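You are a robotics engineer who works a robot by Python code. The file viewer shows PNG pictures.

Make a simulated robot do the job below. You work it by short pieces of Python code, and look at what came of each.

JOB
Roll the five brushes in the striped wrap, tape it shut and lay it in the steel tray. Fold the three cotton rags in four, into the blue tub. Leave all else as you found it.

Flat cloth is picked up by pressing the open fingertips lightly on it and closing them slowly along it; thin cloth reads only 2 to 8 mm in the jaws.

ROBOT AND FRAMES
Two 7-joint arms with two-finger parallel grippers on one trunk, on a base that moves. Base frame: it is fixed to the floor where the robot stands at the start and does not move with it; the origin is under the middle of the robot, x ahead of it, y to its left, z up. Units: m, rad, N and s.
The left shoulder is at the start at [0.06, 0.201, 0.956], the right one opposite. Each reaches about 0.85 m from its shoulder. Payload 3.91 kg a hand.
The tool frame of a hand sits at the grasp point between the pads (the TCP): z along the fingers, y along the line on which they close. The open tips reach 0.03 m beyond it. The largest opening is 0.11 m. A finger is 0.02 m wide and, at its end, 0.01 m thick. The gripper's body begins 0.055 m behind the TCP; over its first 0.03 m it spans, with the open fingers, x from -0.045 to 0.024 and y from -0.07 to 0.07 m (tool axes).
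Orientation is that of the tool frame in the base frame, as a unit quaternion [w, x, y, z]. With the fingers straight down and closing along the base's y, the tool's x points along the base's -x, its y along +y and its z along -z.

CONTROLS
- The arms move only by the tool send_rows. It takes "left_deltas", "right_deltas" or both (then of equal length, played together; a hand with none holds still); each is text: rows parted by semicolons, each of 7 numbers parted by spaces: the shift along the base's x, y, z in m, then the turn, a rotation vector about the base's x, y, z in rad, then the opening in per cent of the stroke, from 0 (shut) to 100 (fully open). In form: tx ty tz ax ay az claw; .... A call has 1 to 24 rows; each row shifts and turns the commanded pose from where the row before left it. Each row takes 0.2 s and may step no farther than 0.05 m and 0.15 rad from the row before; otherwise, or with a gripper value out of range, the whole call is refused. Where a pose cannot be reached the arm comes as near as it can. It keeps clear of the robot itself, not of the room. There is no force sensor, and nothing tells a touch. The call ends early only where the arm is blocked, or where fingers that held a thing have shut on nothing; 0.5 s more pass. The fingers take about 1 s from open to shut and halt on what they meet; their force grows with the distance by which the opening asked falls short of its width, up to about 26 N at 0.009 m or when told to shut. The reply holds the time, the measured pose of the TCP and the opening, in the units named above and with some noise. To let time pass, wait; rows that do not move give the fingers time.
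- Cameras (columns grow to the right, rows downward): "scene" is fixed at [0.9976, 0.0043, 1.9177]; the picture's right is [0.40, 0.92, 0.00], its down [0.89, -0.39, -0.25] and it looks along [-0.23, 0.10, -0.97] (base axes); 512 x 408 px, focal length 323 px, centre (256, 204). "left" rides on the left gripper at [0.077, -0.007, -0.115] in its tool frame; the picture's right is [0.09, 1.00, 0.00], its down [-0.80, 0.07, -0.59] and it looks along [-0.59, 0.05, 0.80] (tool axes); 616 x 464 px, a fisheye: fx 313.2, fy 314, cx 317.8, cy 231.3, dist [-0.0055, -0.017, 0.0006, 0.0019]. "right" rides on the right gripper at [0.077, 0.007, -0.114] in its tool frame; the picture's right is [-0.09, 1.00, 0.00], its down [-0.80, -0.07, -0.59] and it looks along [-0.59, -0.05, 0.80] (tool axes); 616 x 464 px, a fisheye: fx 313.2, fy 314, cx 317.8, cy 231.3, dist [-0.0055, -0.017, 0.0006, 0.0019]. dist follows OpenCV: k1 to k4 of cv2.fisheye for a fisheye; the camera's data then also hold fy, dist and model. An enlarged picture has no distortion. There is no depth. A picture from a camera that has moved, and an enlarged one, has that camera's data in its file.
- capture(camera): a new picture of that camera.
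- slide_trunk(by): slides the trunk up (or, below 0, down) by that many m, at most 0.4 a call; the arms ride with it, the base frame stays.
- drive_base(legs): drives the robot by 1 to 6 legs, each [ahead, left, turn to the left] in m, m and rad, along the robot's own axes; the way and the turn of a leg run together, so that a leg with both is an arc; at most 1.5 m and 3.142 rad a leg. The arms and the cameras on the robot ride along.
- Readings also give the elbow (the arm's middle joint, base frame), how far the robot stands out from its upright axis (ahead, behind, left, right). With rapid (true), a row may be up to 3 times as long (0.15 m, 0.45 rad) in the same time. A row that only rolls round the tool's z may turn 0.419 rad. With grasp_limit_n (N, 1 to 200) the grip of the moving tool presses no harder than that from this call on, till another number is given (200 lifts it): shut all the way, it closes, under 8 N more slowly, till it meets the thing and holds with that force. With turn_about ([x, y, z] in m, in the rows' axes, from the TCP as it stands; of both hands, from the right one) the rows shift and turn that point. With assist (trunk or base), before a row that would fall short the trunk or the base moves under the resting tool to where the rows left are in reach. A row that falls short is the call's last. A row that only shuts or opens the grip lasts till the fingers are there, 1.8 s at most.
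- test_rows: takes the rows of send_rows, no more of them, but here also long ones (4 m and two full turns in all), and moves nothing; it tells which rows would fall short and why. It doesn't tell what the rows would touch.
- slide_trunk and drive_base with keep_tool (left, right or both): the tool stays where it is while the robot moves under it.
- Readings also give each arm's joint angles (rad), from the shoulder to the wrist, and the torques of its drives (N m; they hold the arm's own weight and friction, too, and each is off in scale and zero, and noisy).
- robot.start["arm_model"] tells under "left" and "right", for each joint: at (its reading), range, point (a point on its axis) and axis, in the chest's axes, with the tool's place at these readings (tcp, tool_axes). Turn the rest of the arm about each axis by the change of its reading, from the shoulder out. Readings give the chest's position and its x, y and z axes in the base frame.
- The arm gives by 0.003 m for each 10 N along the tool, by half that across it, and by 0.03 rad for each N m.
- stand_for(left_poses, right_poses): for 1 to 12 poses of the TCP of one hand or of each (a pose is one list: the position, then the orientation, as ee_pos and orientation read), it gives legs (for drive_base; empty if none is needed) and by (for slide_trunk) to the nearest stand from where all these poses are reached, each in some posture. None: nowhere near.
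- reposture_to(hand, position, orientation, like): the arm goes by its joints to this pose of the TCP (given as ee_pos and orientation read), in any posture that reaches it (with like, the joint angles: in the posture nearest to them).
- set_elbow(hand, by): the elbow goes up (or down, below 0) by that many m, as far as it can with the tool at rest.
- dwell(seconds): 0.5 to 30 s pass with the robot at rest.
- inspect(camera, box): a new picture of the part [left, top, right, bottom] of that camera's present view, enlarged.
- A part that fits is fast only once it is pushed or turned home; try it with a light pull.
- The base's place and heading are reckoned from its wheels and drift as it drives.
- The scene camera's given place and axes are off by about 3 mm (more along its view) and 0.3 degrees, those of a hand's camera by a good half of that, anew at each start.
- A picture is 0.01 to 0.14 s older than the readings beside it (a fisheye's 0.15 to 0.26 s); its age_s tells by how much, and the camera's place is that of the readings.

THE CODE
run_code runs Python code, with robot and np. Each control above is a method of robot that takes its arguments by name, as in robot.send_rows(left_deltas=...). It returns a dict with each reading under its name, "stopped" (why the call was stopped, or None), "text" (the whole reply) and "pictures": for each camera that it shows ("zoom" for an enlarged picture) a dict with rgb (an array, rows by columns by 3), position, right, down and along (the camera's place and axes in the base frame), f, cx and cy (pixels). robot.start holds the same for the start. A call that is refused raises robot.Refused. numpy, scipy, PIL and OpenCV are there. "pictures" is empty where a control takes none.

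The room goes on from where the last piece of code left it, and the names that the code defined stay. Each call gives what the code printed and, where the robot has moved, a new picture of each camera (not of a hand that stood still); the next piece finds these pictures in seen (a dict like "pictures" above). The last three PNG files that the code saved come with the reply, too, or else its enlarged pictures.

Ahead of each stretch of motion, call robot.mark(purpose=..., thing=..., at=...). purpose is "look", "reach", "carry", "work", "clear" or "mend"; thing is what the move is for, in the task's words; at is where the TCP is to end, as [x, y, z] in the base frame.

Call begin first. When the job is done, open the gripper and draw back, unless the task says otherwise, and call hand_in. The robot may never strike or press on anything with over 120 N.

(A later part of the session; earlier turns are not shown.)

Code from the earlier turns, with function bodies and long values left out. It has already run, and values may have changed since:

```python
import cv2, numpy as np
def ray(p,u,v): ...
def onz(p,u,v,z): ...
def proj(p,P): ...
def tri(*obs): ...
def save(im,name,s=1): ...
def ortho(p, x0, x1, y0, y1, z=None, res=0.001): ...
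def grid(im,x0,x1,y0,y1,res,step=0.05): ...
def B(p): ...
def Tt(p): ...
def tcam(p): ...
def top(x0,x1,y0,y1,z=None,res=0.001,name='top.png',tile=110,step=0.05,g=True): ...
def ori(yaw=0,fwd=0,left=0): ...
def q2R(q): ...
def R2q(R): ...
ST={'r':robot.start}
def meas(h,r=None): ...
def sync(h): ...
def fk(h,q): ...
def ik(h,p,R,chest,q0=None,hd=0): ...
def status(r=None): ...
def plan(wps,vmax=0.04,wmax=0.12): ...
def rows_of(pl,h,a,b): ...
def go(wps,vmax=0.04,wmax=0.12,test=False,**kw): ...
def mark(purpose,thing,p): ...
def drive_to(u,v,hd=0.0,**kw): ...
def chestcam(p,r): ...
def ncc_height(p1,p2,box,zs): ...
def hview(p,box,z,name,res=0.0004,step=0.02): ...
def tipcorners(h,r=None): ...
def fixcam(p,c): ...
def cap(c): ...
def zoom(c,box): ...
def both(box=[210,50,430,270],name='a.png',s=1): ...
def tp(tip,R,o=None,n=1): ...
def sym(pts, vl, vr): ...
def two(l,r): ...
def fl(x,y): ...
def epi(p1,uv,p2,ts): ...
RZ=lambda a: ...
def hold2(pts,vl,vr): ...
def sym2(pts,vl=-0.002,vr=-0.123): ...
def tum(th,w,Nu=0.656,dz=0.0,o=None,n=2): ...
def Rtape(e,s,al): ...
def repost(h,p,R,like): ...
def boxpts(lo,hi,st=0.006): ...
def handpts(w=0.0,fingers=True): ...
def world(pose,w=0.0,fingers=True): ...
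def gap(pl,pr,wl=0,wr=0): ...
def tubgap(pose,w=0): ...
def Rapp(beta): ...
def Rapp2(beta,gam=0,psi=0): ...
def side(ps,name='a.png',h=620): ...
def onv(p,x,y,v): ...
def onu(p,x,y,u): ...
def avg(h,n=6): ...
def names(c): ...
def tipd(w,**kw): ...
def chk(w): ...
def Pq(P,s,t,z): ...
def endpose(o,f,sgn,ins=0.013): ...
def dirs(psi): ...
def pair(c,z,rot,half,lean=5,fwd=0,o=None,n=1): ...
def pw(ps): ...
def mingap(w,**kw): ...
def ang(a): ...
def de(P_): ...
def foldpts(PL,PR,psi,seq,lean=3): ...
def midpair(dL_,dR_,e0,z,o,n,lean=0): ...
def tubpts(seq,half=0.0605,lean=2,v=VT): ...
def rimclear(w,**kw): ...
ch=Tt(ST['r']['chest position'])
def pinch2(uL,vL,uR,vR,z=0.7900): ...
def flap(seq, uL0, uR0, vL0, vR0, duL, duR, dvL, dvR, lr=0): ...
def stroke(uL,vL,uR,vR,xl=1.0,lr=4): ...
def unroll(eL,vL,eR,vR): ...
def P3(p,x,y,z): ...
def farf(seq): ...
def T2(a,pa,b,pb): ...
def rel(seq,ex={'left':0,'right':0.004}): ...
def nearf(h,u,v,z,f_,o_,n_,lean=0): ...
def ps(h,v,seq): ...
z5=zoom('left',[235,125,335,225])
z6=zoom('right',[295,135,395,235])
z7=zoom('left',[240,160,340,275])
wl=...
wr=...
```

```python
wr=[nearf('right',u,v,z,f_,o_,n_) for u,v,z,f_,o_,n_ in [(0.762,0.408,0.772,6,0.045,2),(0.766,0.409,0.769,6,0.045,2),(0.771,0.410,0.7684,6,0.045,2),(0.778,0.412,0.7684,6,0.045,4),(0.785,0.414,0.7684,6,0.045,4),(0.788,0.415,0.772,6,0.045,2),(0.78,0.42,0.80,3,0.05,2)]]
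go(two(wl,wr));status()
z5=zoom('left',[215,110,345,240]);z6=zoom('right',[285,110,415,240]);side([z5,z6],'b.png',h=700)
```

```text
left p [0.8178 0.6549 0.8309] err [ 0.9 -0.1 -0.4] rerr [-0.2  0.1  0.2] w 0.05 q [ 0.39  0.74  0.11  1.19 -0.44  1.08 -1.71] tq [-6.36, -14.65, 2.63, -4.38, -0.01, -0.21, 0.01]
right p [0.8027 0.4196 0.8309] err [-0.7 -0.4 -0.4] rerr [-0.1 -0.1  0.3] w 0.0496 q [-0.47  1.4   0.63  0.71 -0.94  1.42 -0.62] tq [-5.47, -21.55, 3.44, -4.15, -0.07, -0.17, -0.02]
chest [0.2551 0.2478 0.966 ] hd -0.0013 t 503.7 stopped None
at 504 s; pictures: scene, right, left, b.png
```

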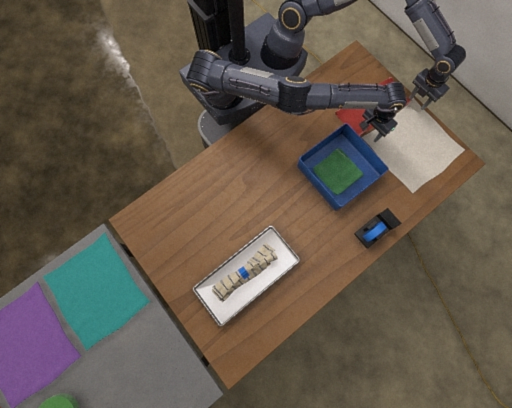

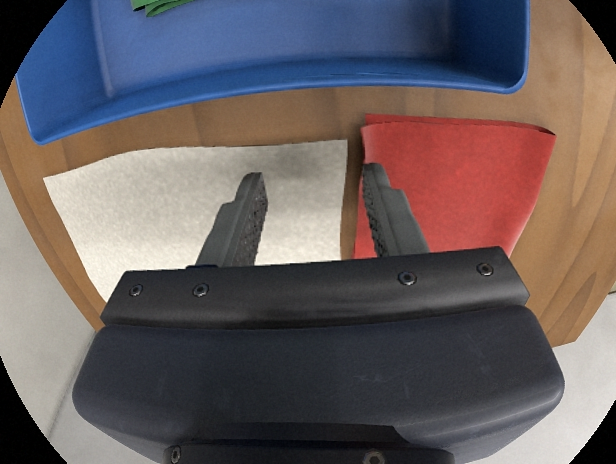

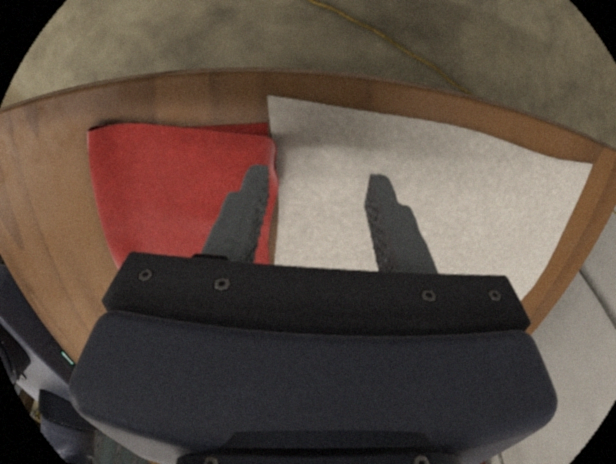

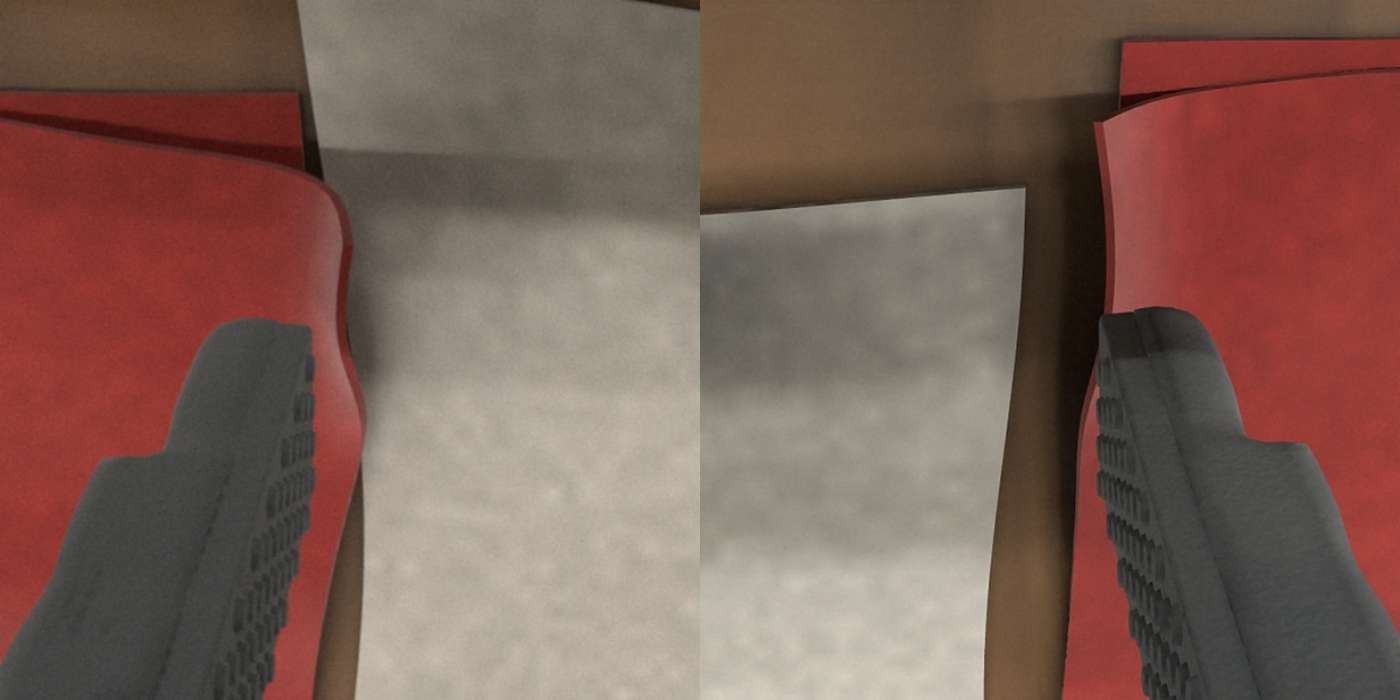

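```python
top(0.60,0.84,0.35,0.72,res=0.0004,name='c.png')
pl_=cap('left');pr_=cap('right')
print('L',[onz(pl_,*q,0.765).round(4) for q in [(88,129),(270,122),(110,248),(275,262)]])
print('R',[onz(pr_,*q,0.765).round(4) for q in [(556,133),(367,114),(517,246),(355,258)]])
ch_=Tt(ST['r']['chest position']) if 'chest position' in ST['r'] else ch
print(ch_,[ (k,v) for k,v in ST['r'].items() if k not in('pictures','text')])
for h in ('left','right'): print(h,[j['range'] for j in robot.start['arm_model'][h]['joints']] if 'joints' in robot.start['arm_model'][h] else robot.start['arm_model'][h])
```

```text
L [array([0.6609, 0.6771, 0.765 ]), array([0.7906, 0.677 , 0.765 ]), array([0.65  , 0.5715, 0.765 ]), array([0.7953, 0.5671, 0.765 ])]
R [array([0.6363, 0.3985, 0.765 ]), array([0.7731, 0.3923, 0.765 ]), array([0.6443, 0.4982, 0.765 ]), array([0.7825, 0.5023, 0.765 ])]
[0.2551 0.2478 0.966 ] [('stopped', None), ('clock', 503.7), ('left_ee_pos', [0.6175, 0.8464, 0.8309]), ('left_orientation', [0.017, 0.606, 0.795, 0.019]), ('left_width', 0.05), ('left_joint angles', [0.394, 0.744, 0.106, 1.194, -0.438, 1.08, -1.712]), ('left_joint torques', [-6.36, -14.65, 2.63, -4.38, -0.01, -0.21, 0.01]), ('left_elbow', [0.345, 0.731, 1.17]), ('right_ee_pos', [0.6646, 0.6154, 0.8309]), ('right_orientation', [-0.021, 0.796, -0.605, 0.017]), ('right_width', 0.0496), ('right_joint angles', [-0.473, 1.396, 0.628, 0.707, -0.941, 1.422, -0.62]), ('right_joint torques', [-5.47, -21.55, 3.44, -4.15, -0.07, -0.17, -0.02]), ('right_elbow', [0.544, 0.32, 1.073]), ("left joints allow a turn about the tool's z of", [1.396, -5.411]), ("right joints allow a turn about the tool's z of", [3.84, -2.443]), ('trunk travel left (down, up)', [-0.41, 0.18]), ('robot x, y, heading', [0.1817, 0.3033, 0.264]), ('stands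 out', [0.62, 0.29, 0.51, 0.29]), ('chest position', [0.1812, 0.306, 0.966]), ('chest axes', [[0.9658, 0.2593, -0.0026], [-0.2593, 0.9658, -0.0015], [0.0021, 0.0021, 1.0]])]
left {'at': [0.14626, 0.25185, -0.0548, 1.40988, -0.33318, 1.41633, -0.15725], 'range': [[-2.25147, 2.25147], [-1.46608, 2.05949], [-2.56563, 2.56563], [0.03491, 2.6529], [-2.86234, 2.86234], [-2.00713, 2.00713], [-3.00197, 3.00197]], 'point': [[0.0588, 0.1463, -0.1509], [0.0586, 0.2015, 0.0003], [0.0834, 0.2386, 0.0913], [0.1414, 0.3253, 0.3037], [0.2389, 0.3408, 0.2886], [0.446, 0.3737, 0.2564], [0.4462, 0.3737, 0.1864]], 'axis': [[-0.0014, 0.343, 0.9394], [-0.1452, 0.9293, -0.3395], [-0.2452, -0.3662, -0.8976], [-0.1975, 0.9254, -0.3236], [-0.9762, -0.1553, 0.1516], [-0.1572, 0.9876, -0.0003], [-0.0023, 0.0, 1.0]], 'slides': [False, False, False, False, False, False, False], 'tcp': [0.4465, 0.3737, 0.0514], 'tool_axes': [[-1.0, -0.0006, -0.0023], [-0.0006, 1.0, 0.0001], [0.0023, 0.0, -1.0]]}
right {'at': [0.41085, 0.1693, 0.05061, 1.72857, -0.36949, 1.14232, -0.22358], 'range': [[-2.25147, 2.25147], [-1.46608, 2.05949], [-2.56563, 2.56563], [0.03491, 2.6529], [-2.86234, 2.86234], [-2.00713, 2.00713], [-3.00197, 3.00197]], 'point': [[0.0588, -0.1462, -0.1509], [0.0586, -0.2014, 0.0003], [0.0741, -0.242, 0.0919], [0.1103, -0.337, 0.3056], [0.199, -0.3571, 0.2642], [0.3873, -0.3999, 0.1764], [0.3874, -0.3999, 0.1064]], 'axis': [[0.0014, 0.3428, -0.9394], [0.399, 0.8612, 0.3149], [0.1532, -0.4012, 0.9031], [0.3527, 0.8759, 0.3293], [0.8876, -0.2017, -0.4142], [0.2219, 0.9751, 0.0005], [0.0015, 0.0002, -1.0]], 'slides': [False, False, False, False, False, False, False], 'tcp': [0.3876, -0.3999, -0.0286], 'tool_axes': [[-1.0, 0.0002, -0.0015], [0.0002, 1.0, 0.0002], [0.0015, 0.0002, -1.0]]}
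at 504 s; pictures: c.png
```

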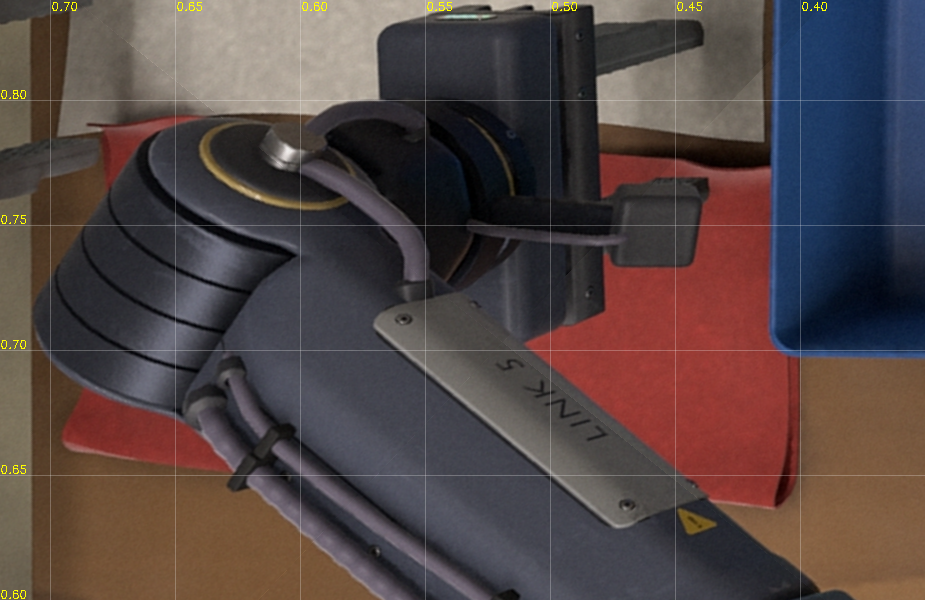

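```python
def endpair(c,psi,half,z,o=0.085,n=1): return pair(np.array(c),z,psi-90,half,0,0,o,n)
c0=np.array([0.715,0.534]);c1=np.array([0.615,0.535])
w1=pw([endpair(c0,85.6,0.1183,0.785,n=4),endpair(c0,85.6,0.1183,0.7595,n=3),endpair(c0,85.6,0.1183,0.7595,n=1)])
seq=[endpair(c0+(c1-c0)*t_,85.6+(50-85.6)*t_,0.1183+0.002*min(1,t_*4),0.7595,n=3) for t_ in (0.1,0.35,0.65,0.9,1)]
w2=pw(seq)
w={h:w1[h]+w2[h] for h in w1}
chk(w);print(rimclear(w));r_=go(w,test=True)
mid=c1;psi=50
w3=pw([pair(c1,0.76,50,0.0615,0,0,0.07)]);chk({h:w[h]+w3[h] for h in w})
print(gap(w3['left'][0][:2],w3['right'][0][:2],0.07,0.07))
```

```text
left [ 0.55  0.55  0.2   1.74 -0.6   0.82 -2.24] 0.0
right [-0.68  1.15  0.52  1.59 -0.81  1.    0.75] 0.0
0.0167
23 rows: every row is in reach
left [ 0.23  0.29 -0.2   2.24 -0.53  0.54 -0.66] 0.0001
right [-0.58  1.42  0.69  1.01 -0.97  1.31 -1.11] 0.0001
0.0021
at 504 s; pictures: scene
```

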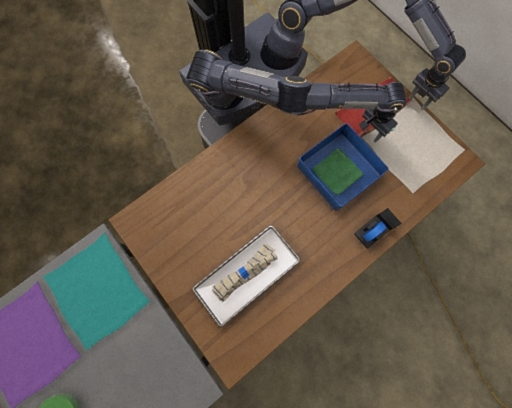

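```python
mark('work','red rag: slide clear for the second fold',[0.692,0.627,0.79])
go(w);status()
side([cap('left'),cap('right')],'a.png',h=520)
```

```text
left p [0.6929 0.6269 0.7928] err [ 0.6 -0.3  3.3] rerr [ 0.1 -0.1  0.1] w 0.085 q [ 0.55  0.53  0.21  1.74 -0.6   0.83 -2.24] tq [-3.84, -7.97, 1.06, -1.79, 0.14, -0.09, 0.05]
right p [0.5389 0.4432 0.7927] err [1.2 0.4 3.2] rerr [ 0.2 -0.3 -0.3] w 0.0847 q [-0.67  1.15  0.54  1.58 -0.84  1.01  0.77] tq [-3.94, -12.48, 3.42, -1.21, 0.53, -0.02, 0.02]
chest [0.2539 0.2473 0.9658] hd -0.0013 t 508.8 stopped None
at 509 s; pictures: scene, right, left, a.png
```

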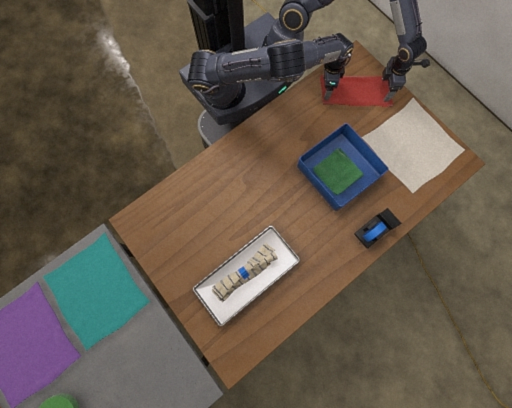

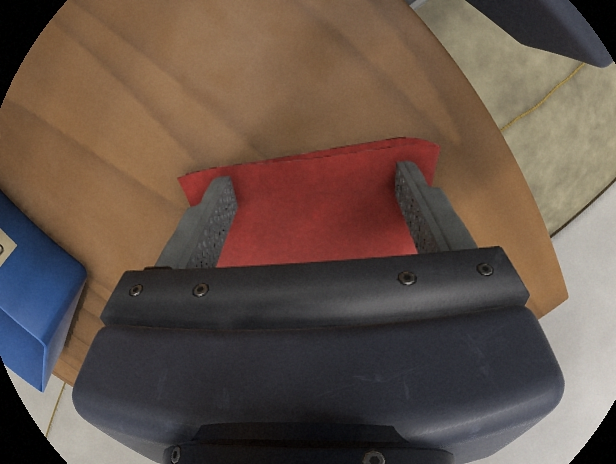

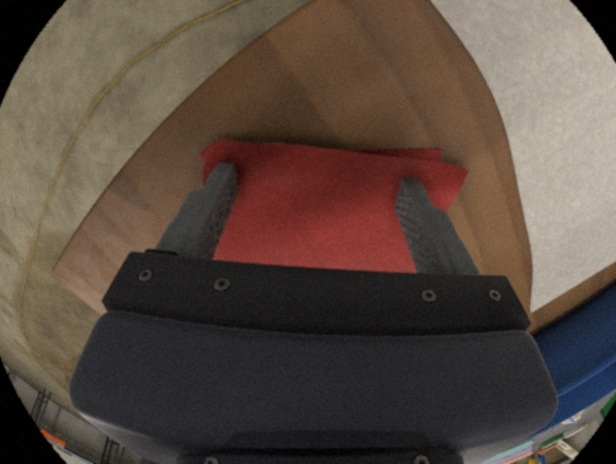

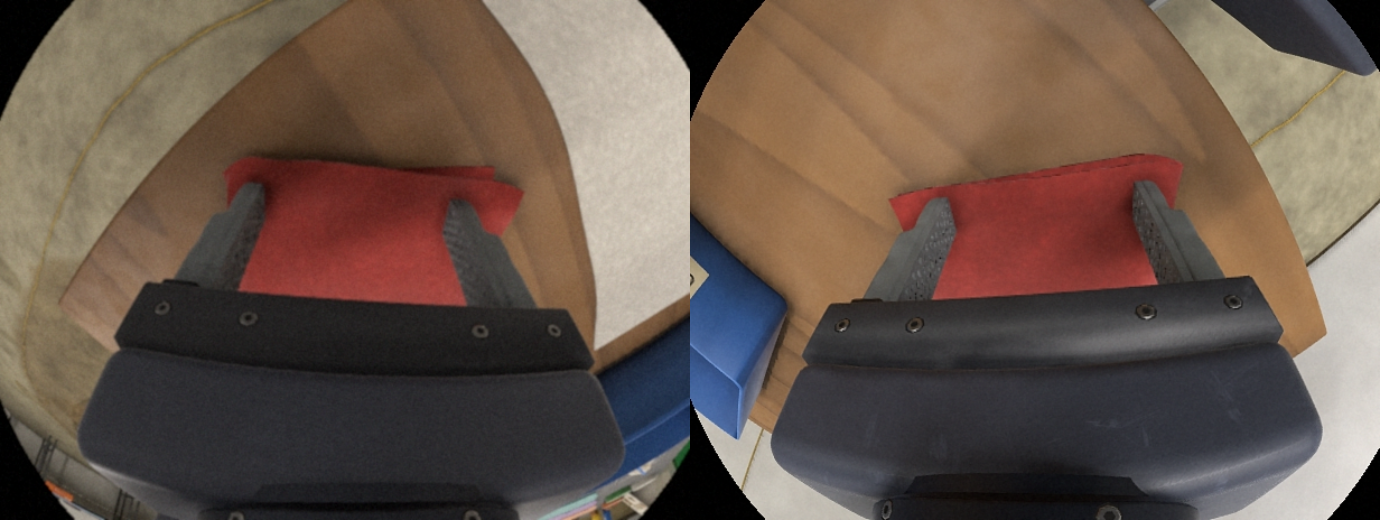

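```python
top(0.44,0.80,0.36,0.72,res=0.0004,name='c.png')
pl_=cap('left');pr_=cap('right')
dv,ev=dirs(50)
def loc(P): return np.round([(P[:2]-c1)@dv,(P[:2]-c1)@ev],4)
print('L',[loc(onz(pl_,*q,0.765)) for q in [(201,152),(219,140),(441,149),(467,172)]])
print('R',[loc(onz(pr_,*q,0.765)) for q in [(439,145),(410,137),(178,177)]])
```

```text
L [array([0.1377, 0.0604]), array([0.1445, 0.0503]), array([ 0.1504, -0.0609]), array([ 0.14, -0.08])]
R [array([-0.1394,  0.0642]), array([-0.144 ,  0.0486]), array([-0.1347, -0.0729])]
at 509 s; pictures: c.png
```

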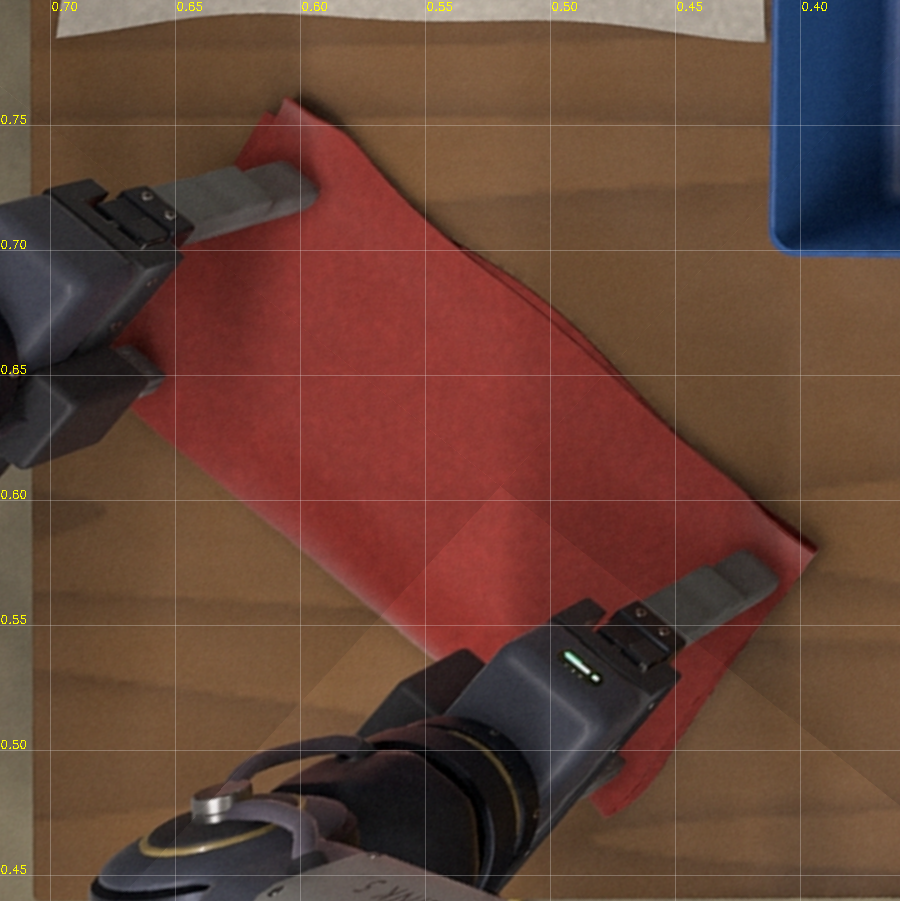

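```python
def mp(c,psi,dL,eL,dR,eR,z,o,n,lL=5,lR=0):
    dv,ev=dirs(psi);PL=c+dL*dv+eL*ev;PR=c+dR*dv+eR*ev;x_=PL-PR;rot=np.degrees(np.arctan2(-x_[0],x_[1]))
    return tp(np.r_[PL,z],RZ(rot)*ori(-90,0,-lL),o,n),tp(np.r_[PR,z],RZ(rot)*ori(90,0,lR),o,n)
for lL in (3,4,5,6):
    a,b=mp(c1,50,0,0.051,0.005,-0.067,0.76,0.07,1,lL);print(lL,gap(a[:2],b[:2],0.07,0.07))
up=endpair(c1,50,0.1203,0.785,n=2)
# swing round the rag's centre while the hands turn
w=pw([up,pair(c1,0.80,-5,0.112,2,0,0.08,4),pair(c1-0.004*ev,0.797,32,0.085,3,0,0.075,4),mp(c1,50,0,0.051,0.005,-0.067,0.778,0.07,4)])
print(mingap(w));chk(w);r_=go(w,test=True)
```

```text
3 0.0025
4 0.0043
5 0.0081
6 0.0122
0.0081
left [ 0.38  0.22 -0.03  2.24 -0.47  0.55 -0.7 ] 0.0
right [-0.57  1.43  0.77  0.96 -1.02  1.38 -1.16] 0.0
18 rows: every row is in reach
at 509 s; pictures: scene
```

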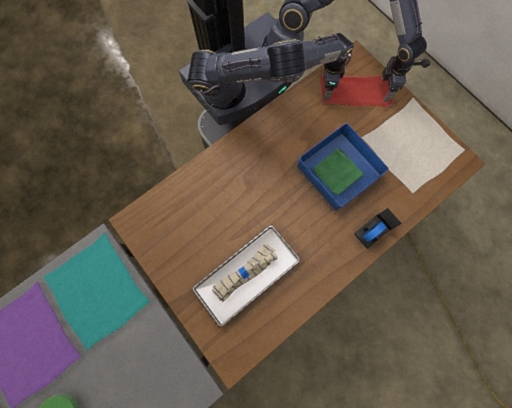

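```python
mark('reach','red rag: middle line',[0.575,0.568,0.808])
go(w);status()
z5=zoom('left',[210,90,430,270]);z6=zoom('right',[210,90,430,270]);side([z5,z6],'b.png',h=620)
```

```text
left p [0.5741 0.5684 0.8075] err [ 0.2 -1.  -0.4] rerr [ 0.  -0.   0.1] w 0.0711 q [ 0.39  0.21 -0.03  2.25 -0.48  0.55 -0.69] tq [-2.66, -6.74, 1.42, -3.0, -0.02, -0.07, -0.07]
right p [0.6697 0.4958 0.8074] err [ 0.2 -0.  -0.6] rerr [-0.1  0.3  0.1] w 0.0697 q [-0.56  1.44  0.79  0.96 -1.04  1.39 -1.16] tq [-5.06, -20.27, 5.11, -3.35, -0.03, -0.12, -0.03]
chest [0.2543 0.2478 0.9655] hd -0.0013 t 512.7 stopped None
at 513 s; pictures: scene, right, left, b.png
```

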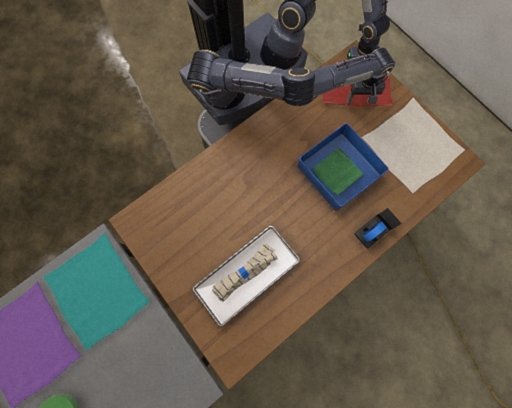

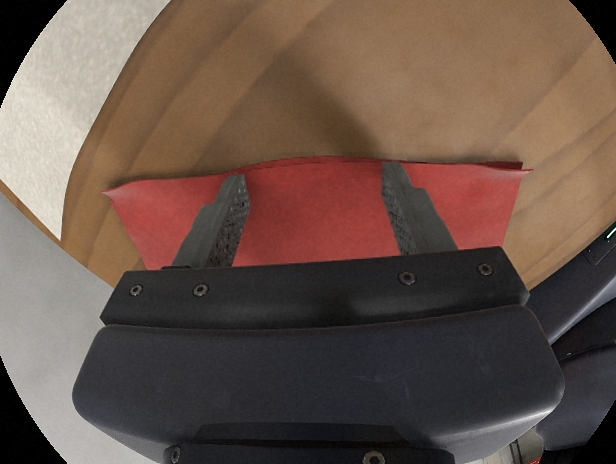

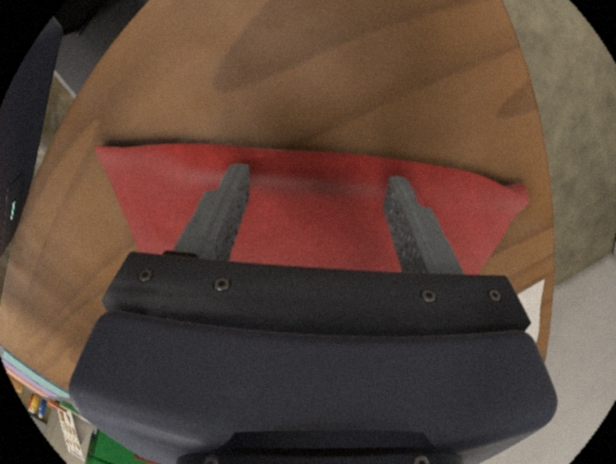

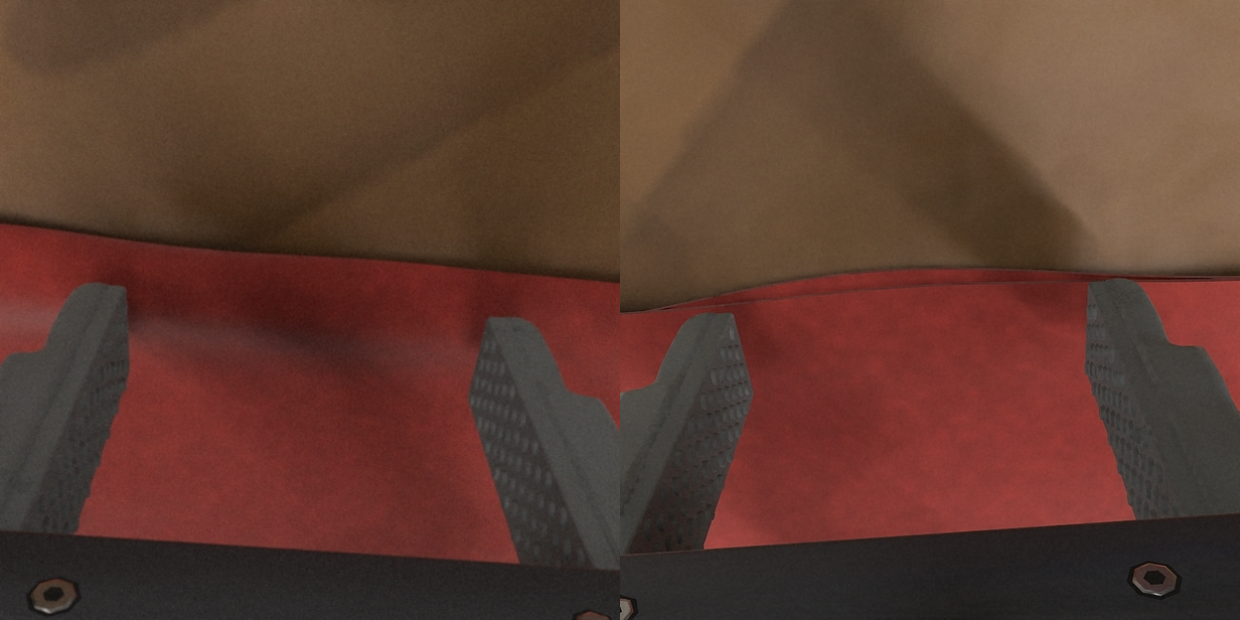

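```python
k6=616/620
def Q(p,x,y,z): return loc(onz(p,x*k6,y*k6,z))
print('bottom',[Q(z6,*q,0.763) for q in [(90,293),(300,268),(490,275)]])
print('top',[Q(z6,*q,0.765) for q in [(90,305),(300,286),(490,281)]])
print('B',[Q(z5,*q,0.766) for q in [(100,238),(300,256),(510,272)]])
pl_=cap('left');pr_=cap('right')
print('Lcorners',[loc(onz(pl_,*q,0.767)) for q in [(96,148),(528,197)]],'Rcorners',[loc(onz(pr_,*q,0.767)) for q in [(102,192),(533,170),(522,162)]])
print('Lsides',[loc(onz(pl_,*q,0.765)) for q in [(137,250),(482,271)]],'Rsides',[loc(onz(pr_,*q,0.765)) for q in [(147,268),(503,247)]])
```

```text
bottom [array([ 0.0493, -0.0735]), array([ 0.0031, -0.0771]), array([-0.0378, -0.0736])]
top [array([ 0.0492, -0.0716]), array([ 0.0033, -0.0739]), array([-0.0375, -0.0732])]
B [array([-0.0449,  0.0625]), array([-0.0038,  0.0639]), array([0.0404, 0.0661])]
Lcorners [array([-0.1409,  0.059 ]), array([0.1406, 0.0591])] Rcorners [array([ 0.1474, -0.0689]), array([-0.1361, -0.0717]), array([-0.1248, -0.0768])]
Lsides [array([-0.1323, -0.0303]), array([ 0.1414, -0.0168])] Rsides [array([0.1381, 0.0012]), array([-0.1332, -0.0065])]
at 513 s; pictures: none, as the robot has not moved
```

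```python
G=(c1,50,0.001,0.050,0.005,-0.069)
mark('work','red rag: pinch the middle line',[0.576,0.568,0.79])
w=pw([mp(*G,0.760,0.07,3),mp(*G,0.760,0.07,1),mp(*G,0.7603,0.0,9)])
print(mingap(w))
go(w,grasp_limit_n=15);status()
z5=zoom('left',[230,90,410,270]);z6=zoom('right',[230,90,410,270]);side([z5,z6],'b.png',h=620)
```

```text
0.0081
left p [0.5759 0.5691 0.7923] err [ 0.6 -0.4  2.1] rerr [ 0.2 -0.   0.1] w 0.0037 q [ 0.39  0.26 -0.04  2.25 -0.5   0.49 -0.67] tq [-2.46, -5.73, 0.76, -1.44, 0.07, -0.07, 0.0]
right p [0.6711 0.4945 0.7927] err [0.1 0.1 2.4] rerr [0.5 0.2 0. ] w 0.0126 q [-0.55  1.45  0.77  0.98 -1.04  1.35 -1.15] tq [-4.36, -17.16, 3.8, -2.74, -0.14, -0.29, -0.05]
chest [0.2537 0.2473 0.9656] hd -0.0013 t 521.2 stopped None
at 521 s; pictures: scene, right, left, b.png
```

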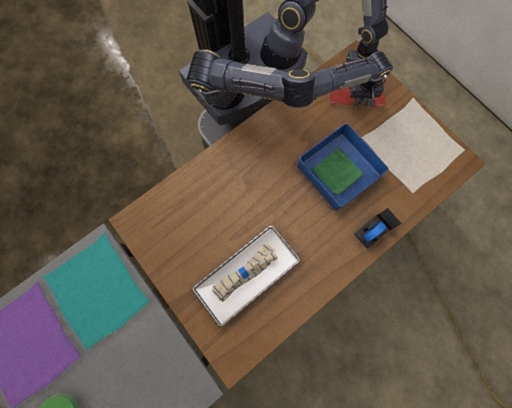

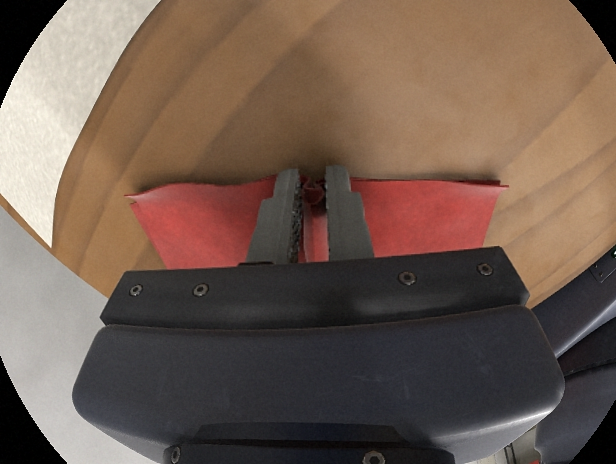

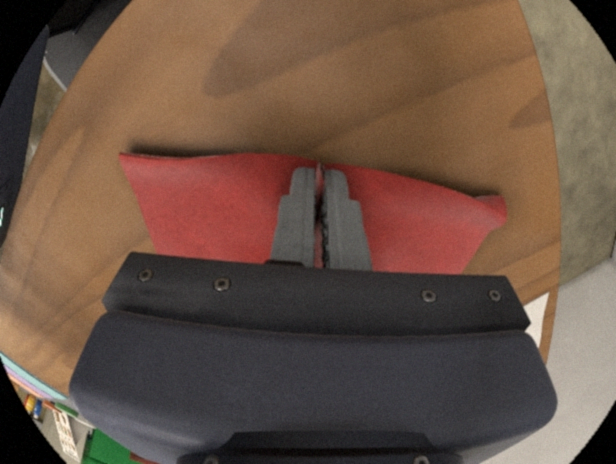

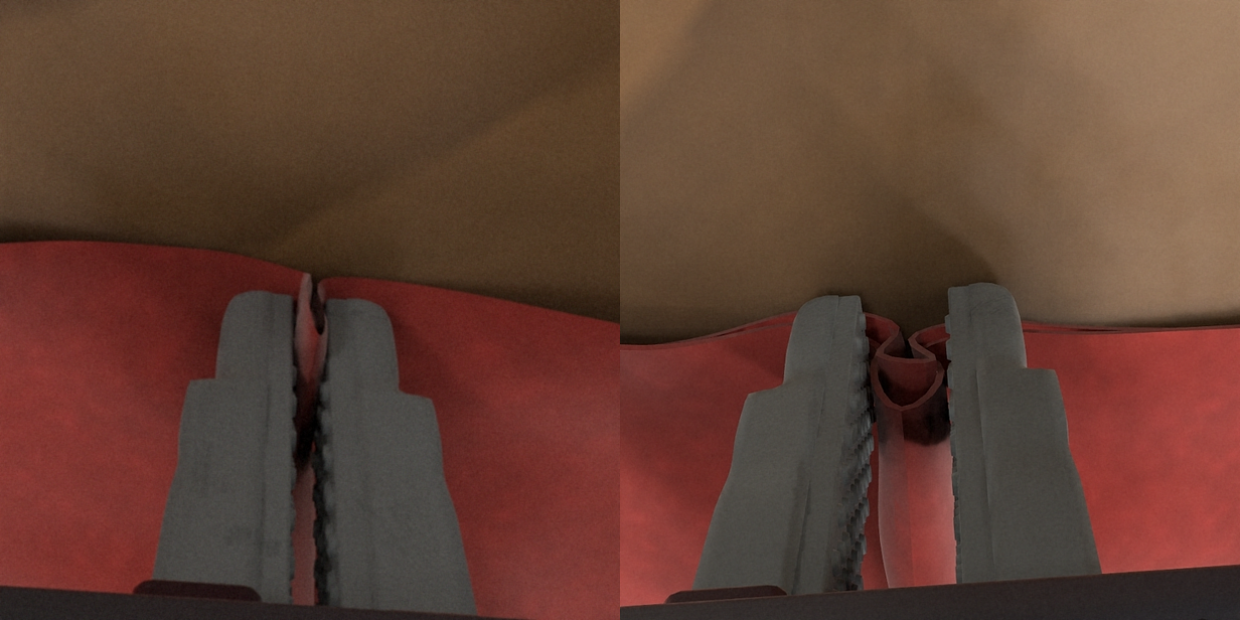

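```python
z7=zoom('right',[285,160,345,220])
w=pw([mp(*G,0.7620,0.0,2),mp(*G,0.7625,0.0,2)])
go(w,grasp_limit_n=20);status()
z6=zoom('right',[285,160,345,220]);side([z7,z6],'b.png',h=620)
```

```text
left p [0.5758 0.569  0.7925] err [ 0.6 -0.5  0.1] rerr [0.1 0.  0.1] w 0.0037 q [ 0.39  0.26 -0.04  2.25 -0.5   0.49 -0.67] tq [-2.7, -6.77, 1.29, -1.82, 0.03, -0.04, 0.05]
right p [0.6709 0.4943 0.7931] err [-0.2 -0.2  0.6] rerr [0.2 0.1 0.1] w 0.0119 q [-0.56  1.45  0.77  0.98 -1.04  1.35 -1.15] tq [-4.78, -18.66, 4.41, -3.31, -0.08, 0.07, -0.07]
chest [0.2541 0.2477 0.9656] hd -0.0013 t 522.5 stopped None
at 523 s; pictures: scene, b.png
```

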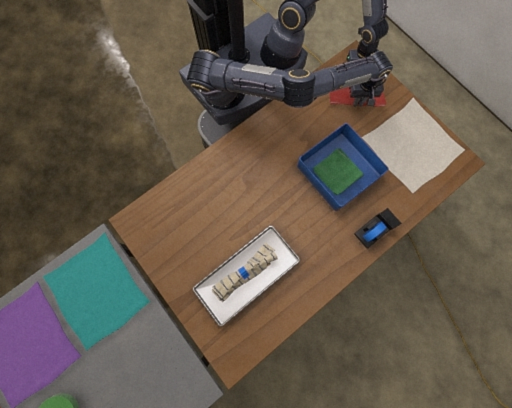

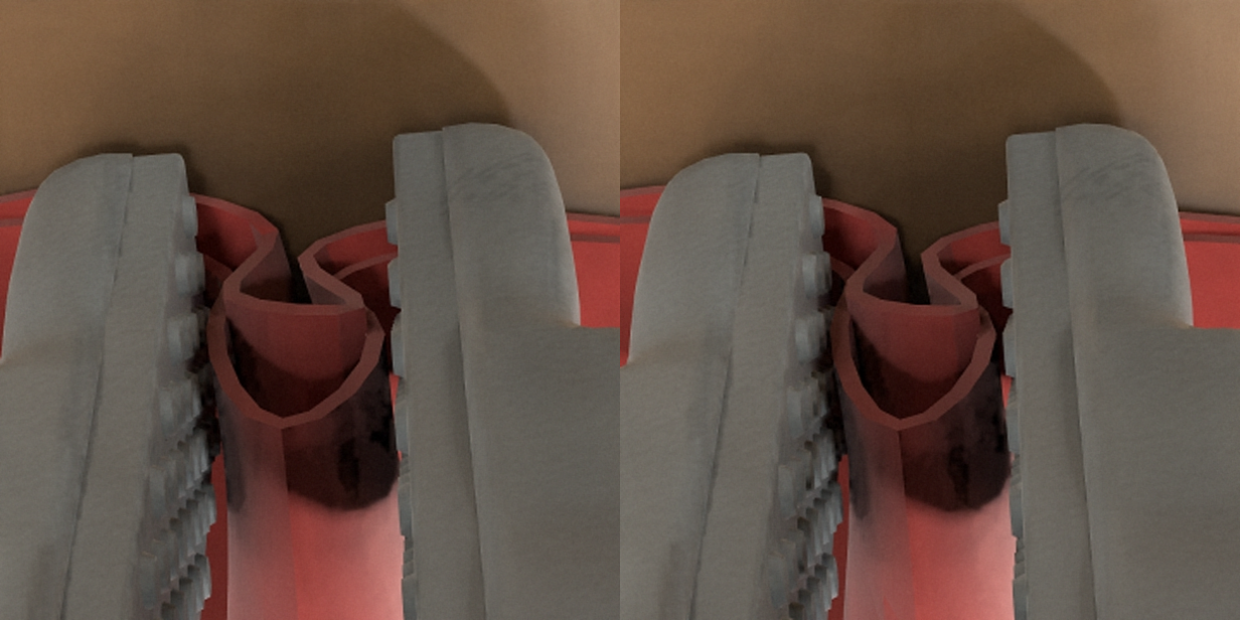

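```python
mark('work','red rag: second fold',[0.576,0.568,0.94])
w=pw([mp(*G,0.772,0.0,3),mp(*G,0.80,0.0,3)])
go(w,grasp_limit_n=20);status()
z5=zoom('left',[210,90,430,270]);z6=zoom('right',[210,90,430,270]);side([z5,z6],'b.png',h=620)
```

```text
left p [0.5754 0.5687 0.8302] err [ 0.2 -0.8  0.3] rerr [ 0.  -0.1  0.1] w 0.0037 q [ 0.38  0.14 -0.    2.23 -0.43  0.63 -0.73] tq [-2.69, -7.01, 1.64, -2.79, -0.02, -0.13, 0.04]
right p [0.6712 0.4942 0.8297] err [ 0.1 -0.3 -0.3] rerr [ 0.1 -0.1  0.1] w 0.0119 q [-0.58  1.4   0.78  0.96 -1.01  1.42 -1.16] tq [-5.07, -19.79, 4.93, -4.0, 0.0, -0.01, -0.09]
chest [0.2541 0.2477 0.9655] hd -0.0013 t 524.1 stopped None
at 524 s; pictures: scene, right, left, b.png
```

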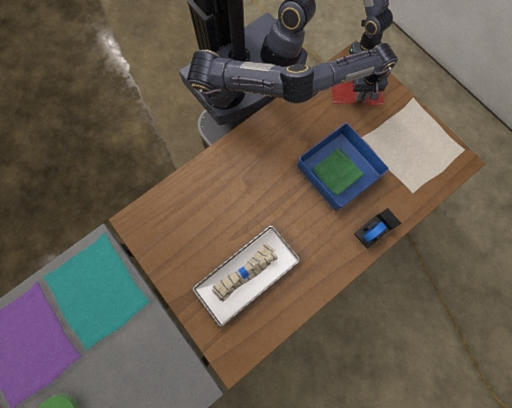

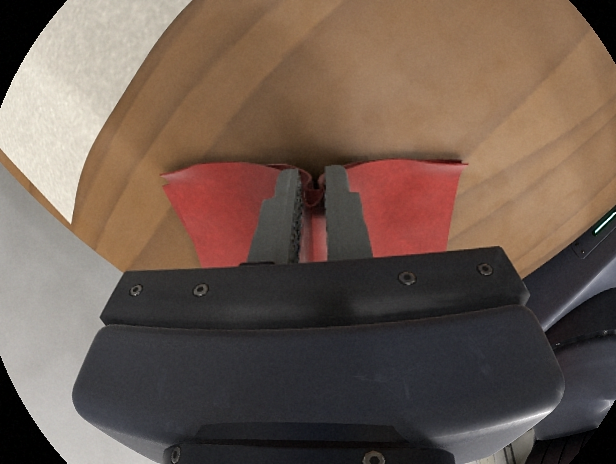

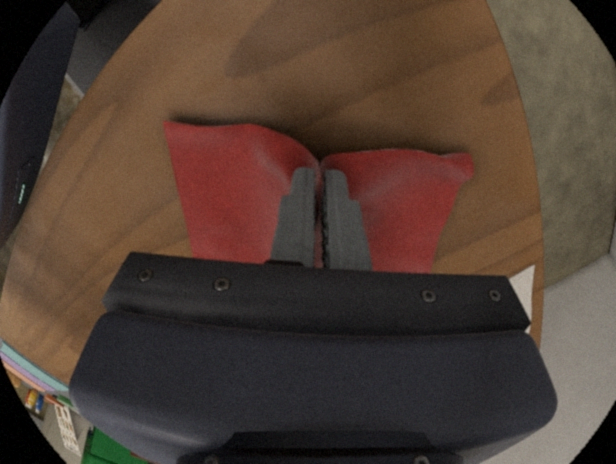

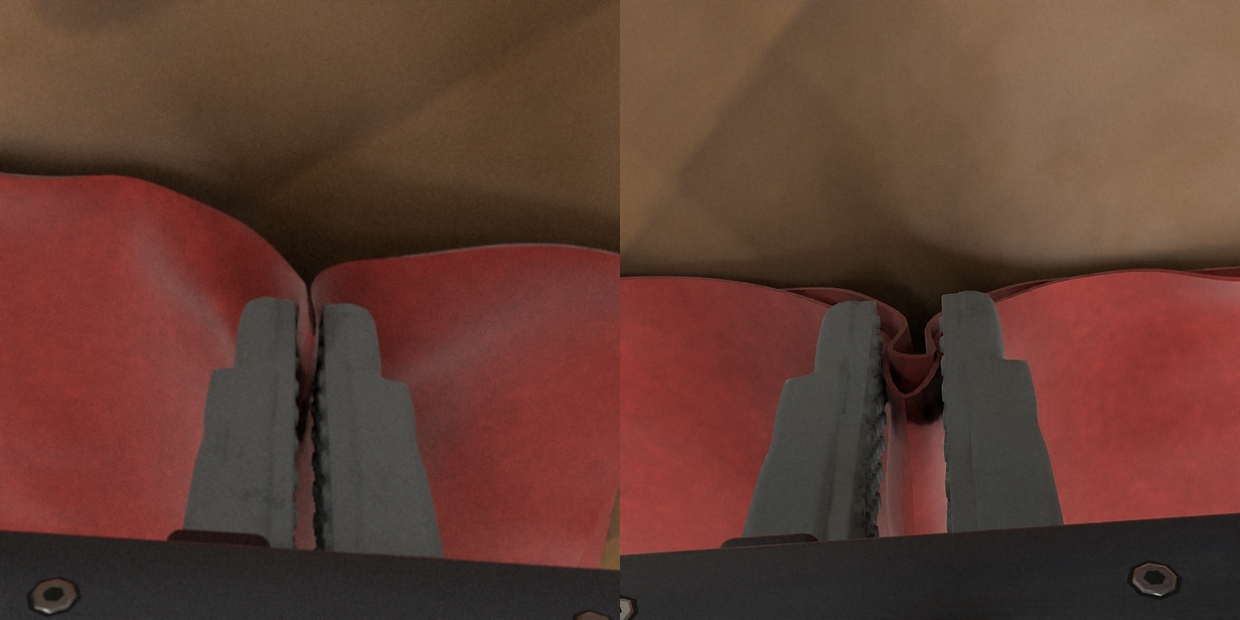

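```python
top(0.68,0.98,0.10,0.40,z=0.772,res=0.0004,name='c.png',step=0.02)
HF=0.0595
cm=c1+0.003*dv-0.0095*ev
w=pw([mp(*G,0.85,0.0,3),pair(cm,0.895,50,HF,2.7,0,0.0,3),pair(np.array([0.605,0.44]),0.91,32,HF,2.7,0,0.0,3),pair(np.array([0.62,0.32]),0.912,12,HF,2.7,0,0.0,3),pair(np.array([0.675,0.25]),0.912,0,HF,2.7,0,0.0,4)])
print(mingap(w),tipd(w),rimclear(w));chk(w);r_=go(w,test=True)
```

```text
0.0085 [0.119 0.119 0.119 0.119 0.119 0.119 0.119 0.118 0.116 0.119 0.121 0.121 0.12  0.119 0.119 0.119 0.119 0.119] 0.0732
left [-0.17  0.49  0.39  1.72 -0.48  1.18 -0.8 ] 0.0
right [ 0.09  0.59  0.79  1.71 -0.68  1.28 -0.63] 0.0
17 rows: every row is in reach
at 524 s; pictures: scene, c.png
```

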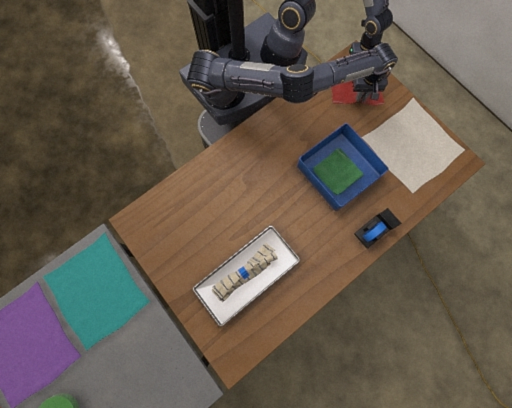

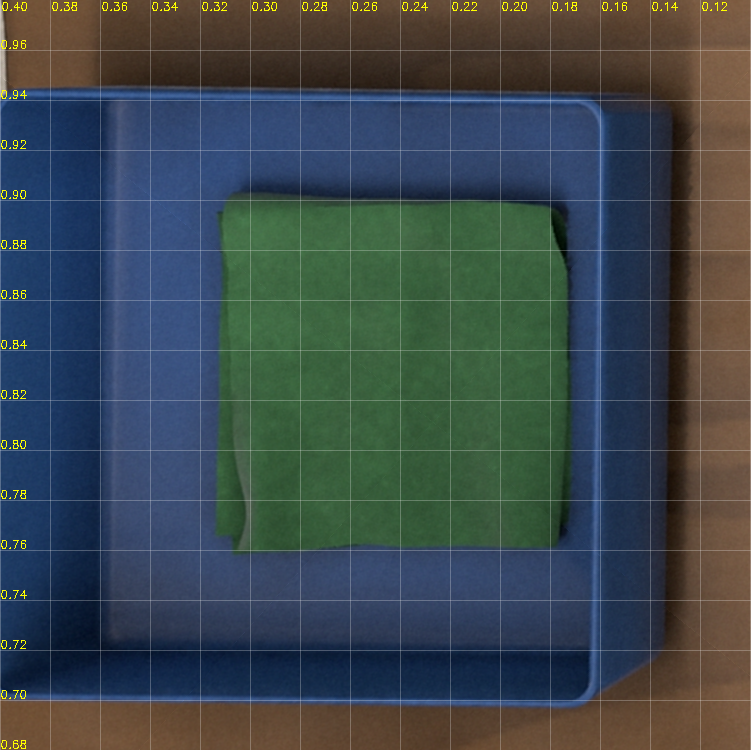

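```python
mark('carry','red rag',[0.675,0.31,0.942])
go(w,grasp_limit_n=20);status()
z5=zoom('left',[210,70,430,270]);z6=zoom('right',[210,70,430,270]);side([z5,z6],'b.png',h=620)
```

```text
left p [0.675  0.31   0.9413] err [-0.  -0.9 -0.7] rerr [-0.2  0.2 -0.1] w 0.0037 q [-0.14  0.48  0.43  1.73 -0.49  1.18 -0.79] tq [-3.96, -10.09, 3.0, -4.91, 0.0, 0.1, -0.11]
right p [0.6753 0.1875 0.9415] err [ 0.3 -1.6 -0.5] rerr [ 0.3 -0.2  0.1] w 0.0116 q [ 0.15  0.62  0.89  1.72 -0.73  1.31 -0.59] tq [-4.02, -12.74, 4.68, -5.01, -0.03, 0.02, -0.07]
chest [0.2545 0.2462 0.9652] hd -0.0013 t 528.7 stopped None
at 529 s; pictures: scene, right, left, b.png
```

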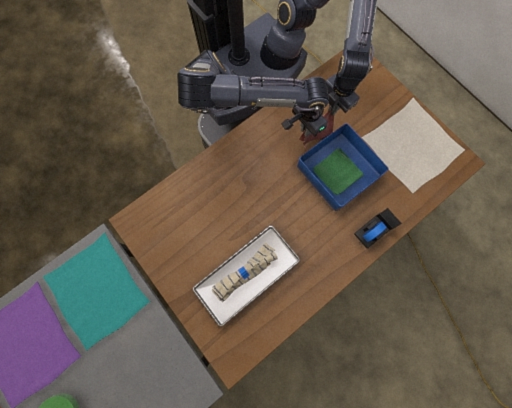

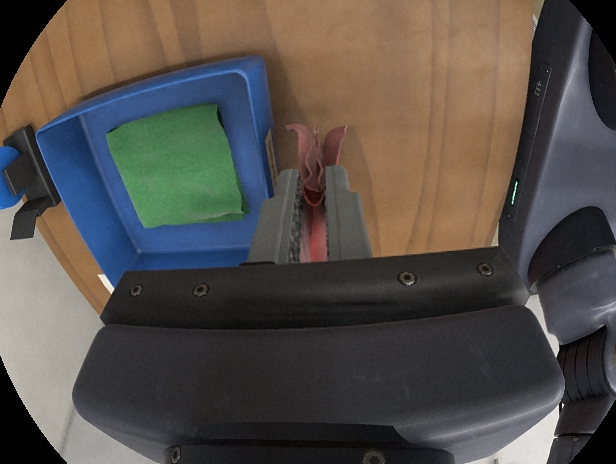

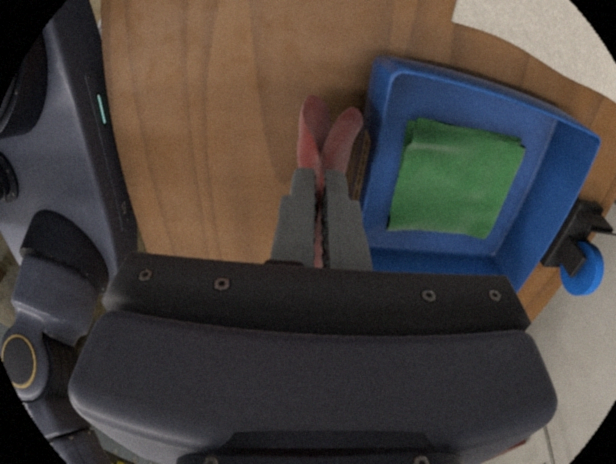

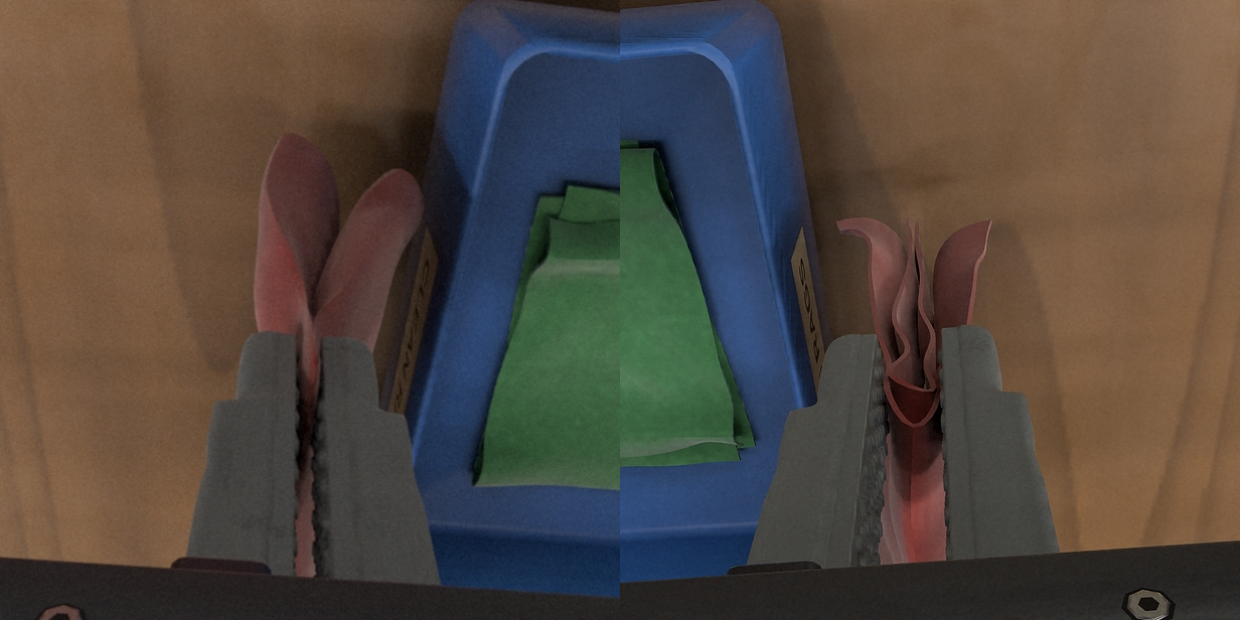

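```python
status()
w=tubpts([(0.735,0.909,0,0.0,3),(0.795,0.882,-3,0.0,3),(0.824,0.848,-5,0.0,3),(0.846,0.816,-6,0.0,3),(0.862,0.797,-6,0.0,3)],half=HF,lean=2.7,v=0.243)
print(mingap(w),rimclear(w));r_=go(w,test=True)
if 'every row' in r_['text'] and rimclear(w)>0.004:
    mark('carry','red rag',[0.865,0.30,0.827])
    go(w,grasp_limit_n=20);status()
    z5=zoom('left',[130,70,430,270]);z6=zoom('right',[210,70,510,270]);side([z5,z6],'b.png',h=520)
```

```text
left p [0.675  0.31   0.9413] err [-0.  -0.9 -0.7] rerr [-0.2  0.2 -0.1] w 0.0037 q [-0.14  0.48  0.43  1.73 -0.49  1.18 -0.79] tq [-3.96, -10.09, 3.0, -4.91, 0.0, 0.1, -0.11]
right p [0.6753 0.1875 0.9415] err [ 0.3 -1.6 -0.5] rerr [ 0.3 -0.2  0.1] w 0.0116 q [ 0.15  0.62  0.89  1.72 -0.73  1.31 -0.59] tq [-4.02, -12.74, 4.68, -5.01, -0.03, 0.02, -0.07]
chest [0.2545 0.2462 0.9652] hd -0.0013 t 528.7 stopped None
0.0105 0.029
15 rows: every row is in reach
left p [0.8648 0.3034 0.8256] err [-0.3 -0.5 -1.2] rerr [-0.1 -0.1 -0.1] w 0.0037 q [-0.12  1.14  0.32  0.88 -0.56  1.38 -1.09] tq [-8.23, -16.0, 3.32, -4.2, 0.03, -0.05, 0.05]
right p [0.8654 0.1815 0.8268] err [ 0.2 -0.6 -0. ] rerr [-0.1  0.   0. ] w 0.0116 q [ 0.01  1.21  0.69  0.87 -0.89  1.49 -0.99] tq [-6.1, -20.34, 4.35, -3.58, 0.03, -0.07, -0.01]
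chest [0.2556 0.2462 0.9658] hd -0.0013 t 533.0 stopped None
at 533 s; pictures: scene, right, left, b.png
```

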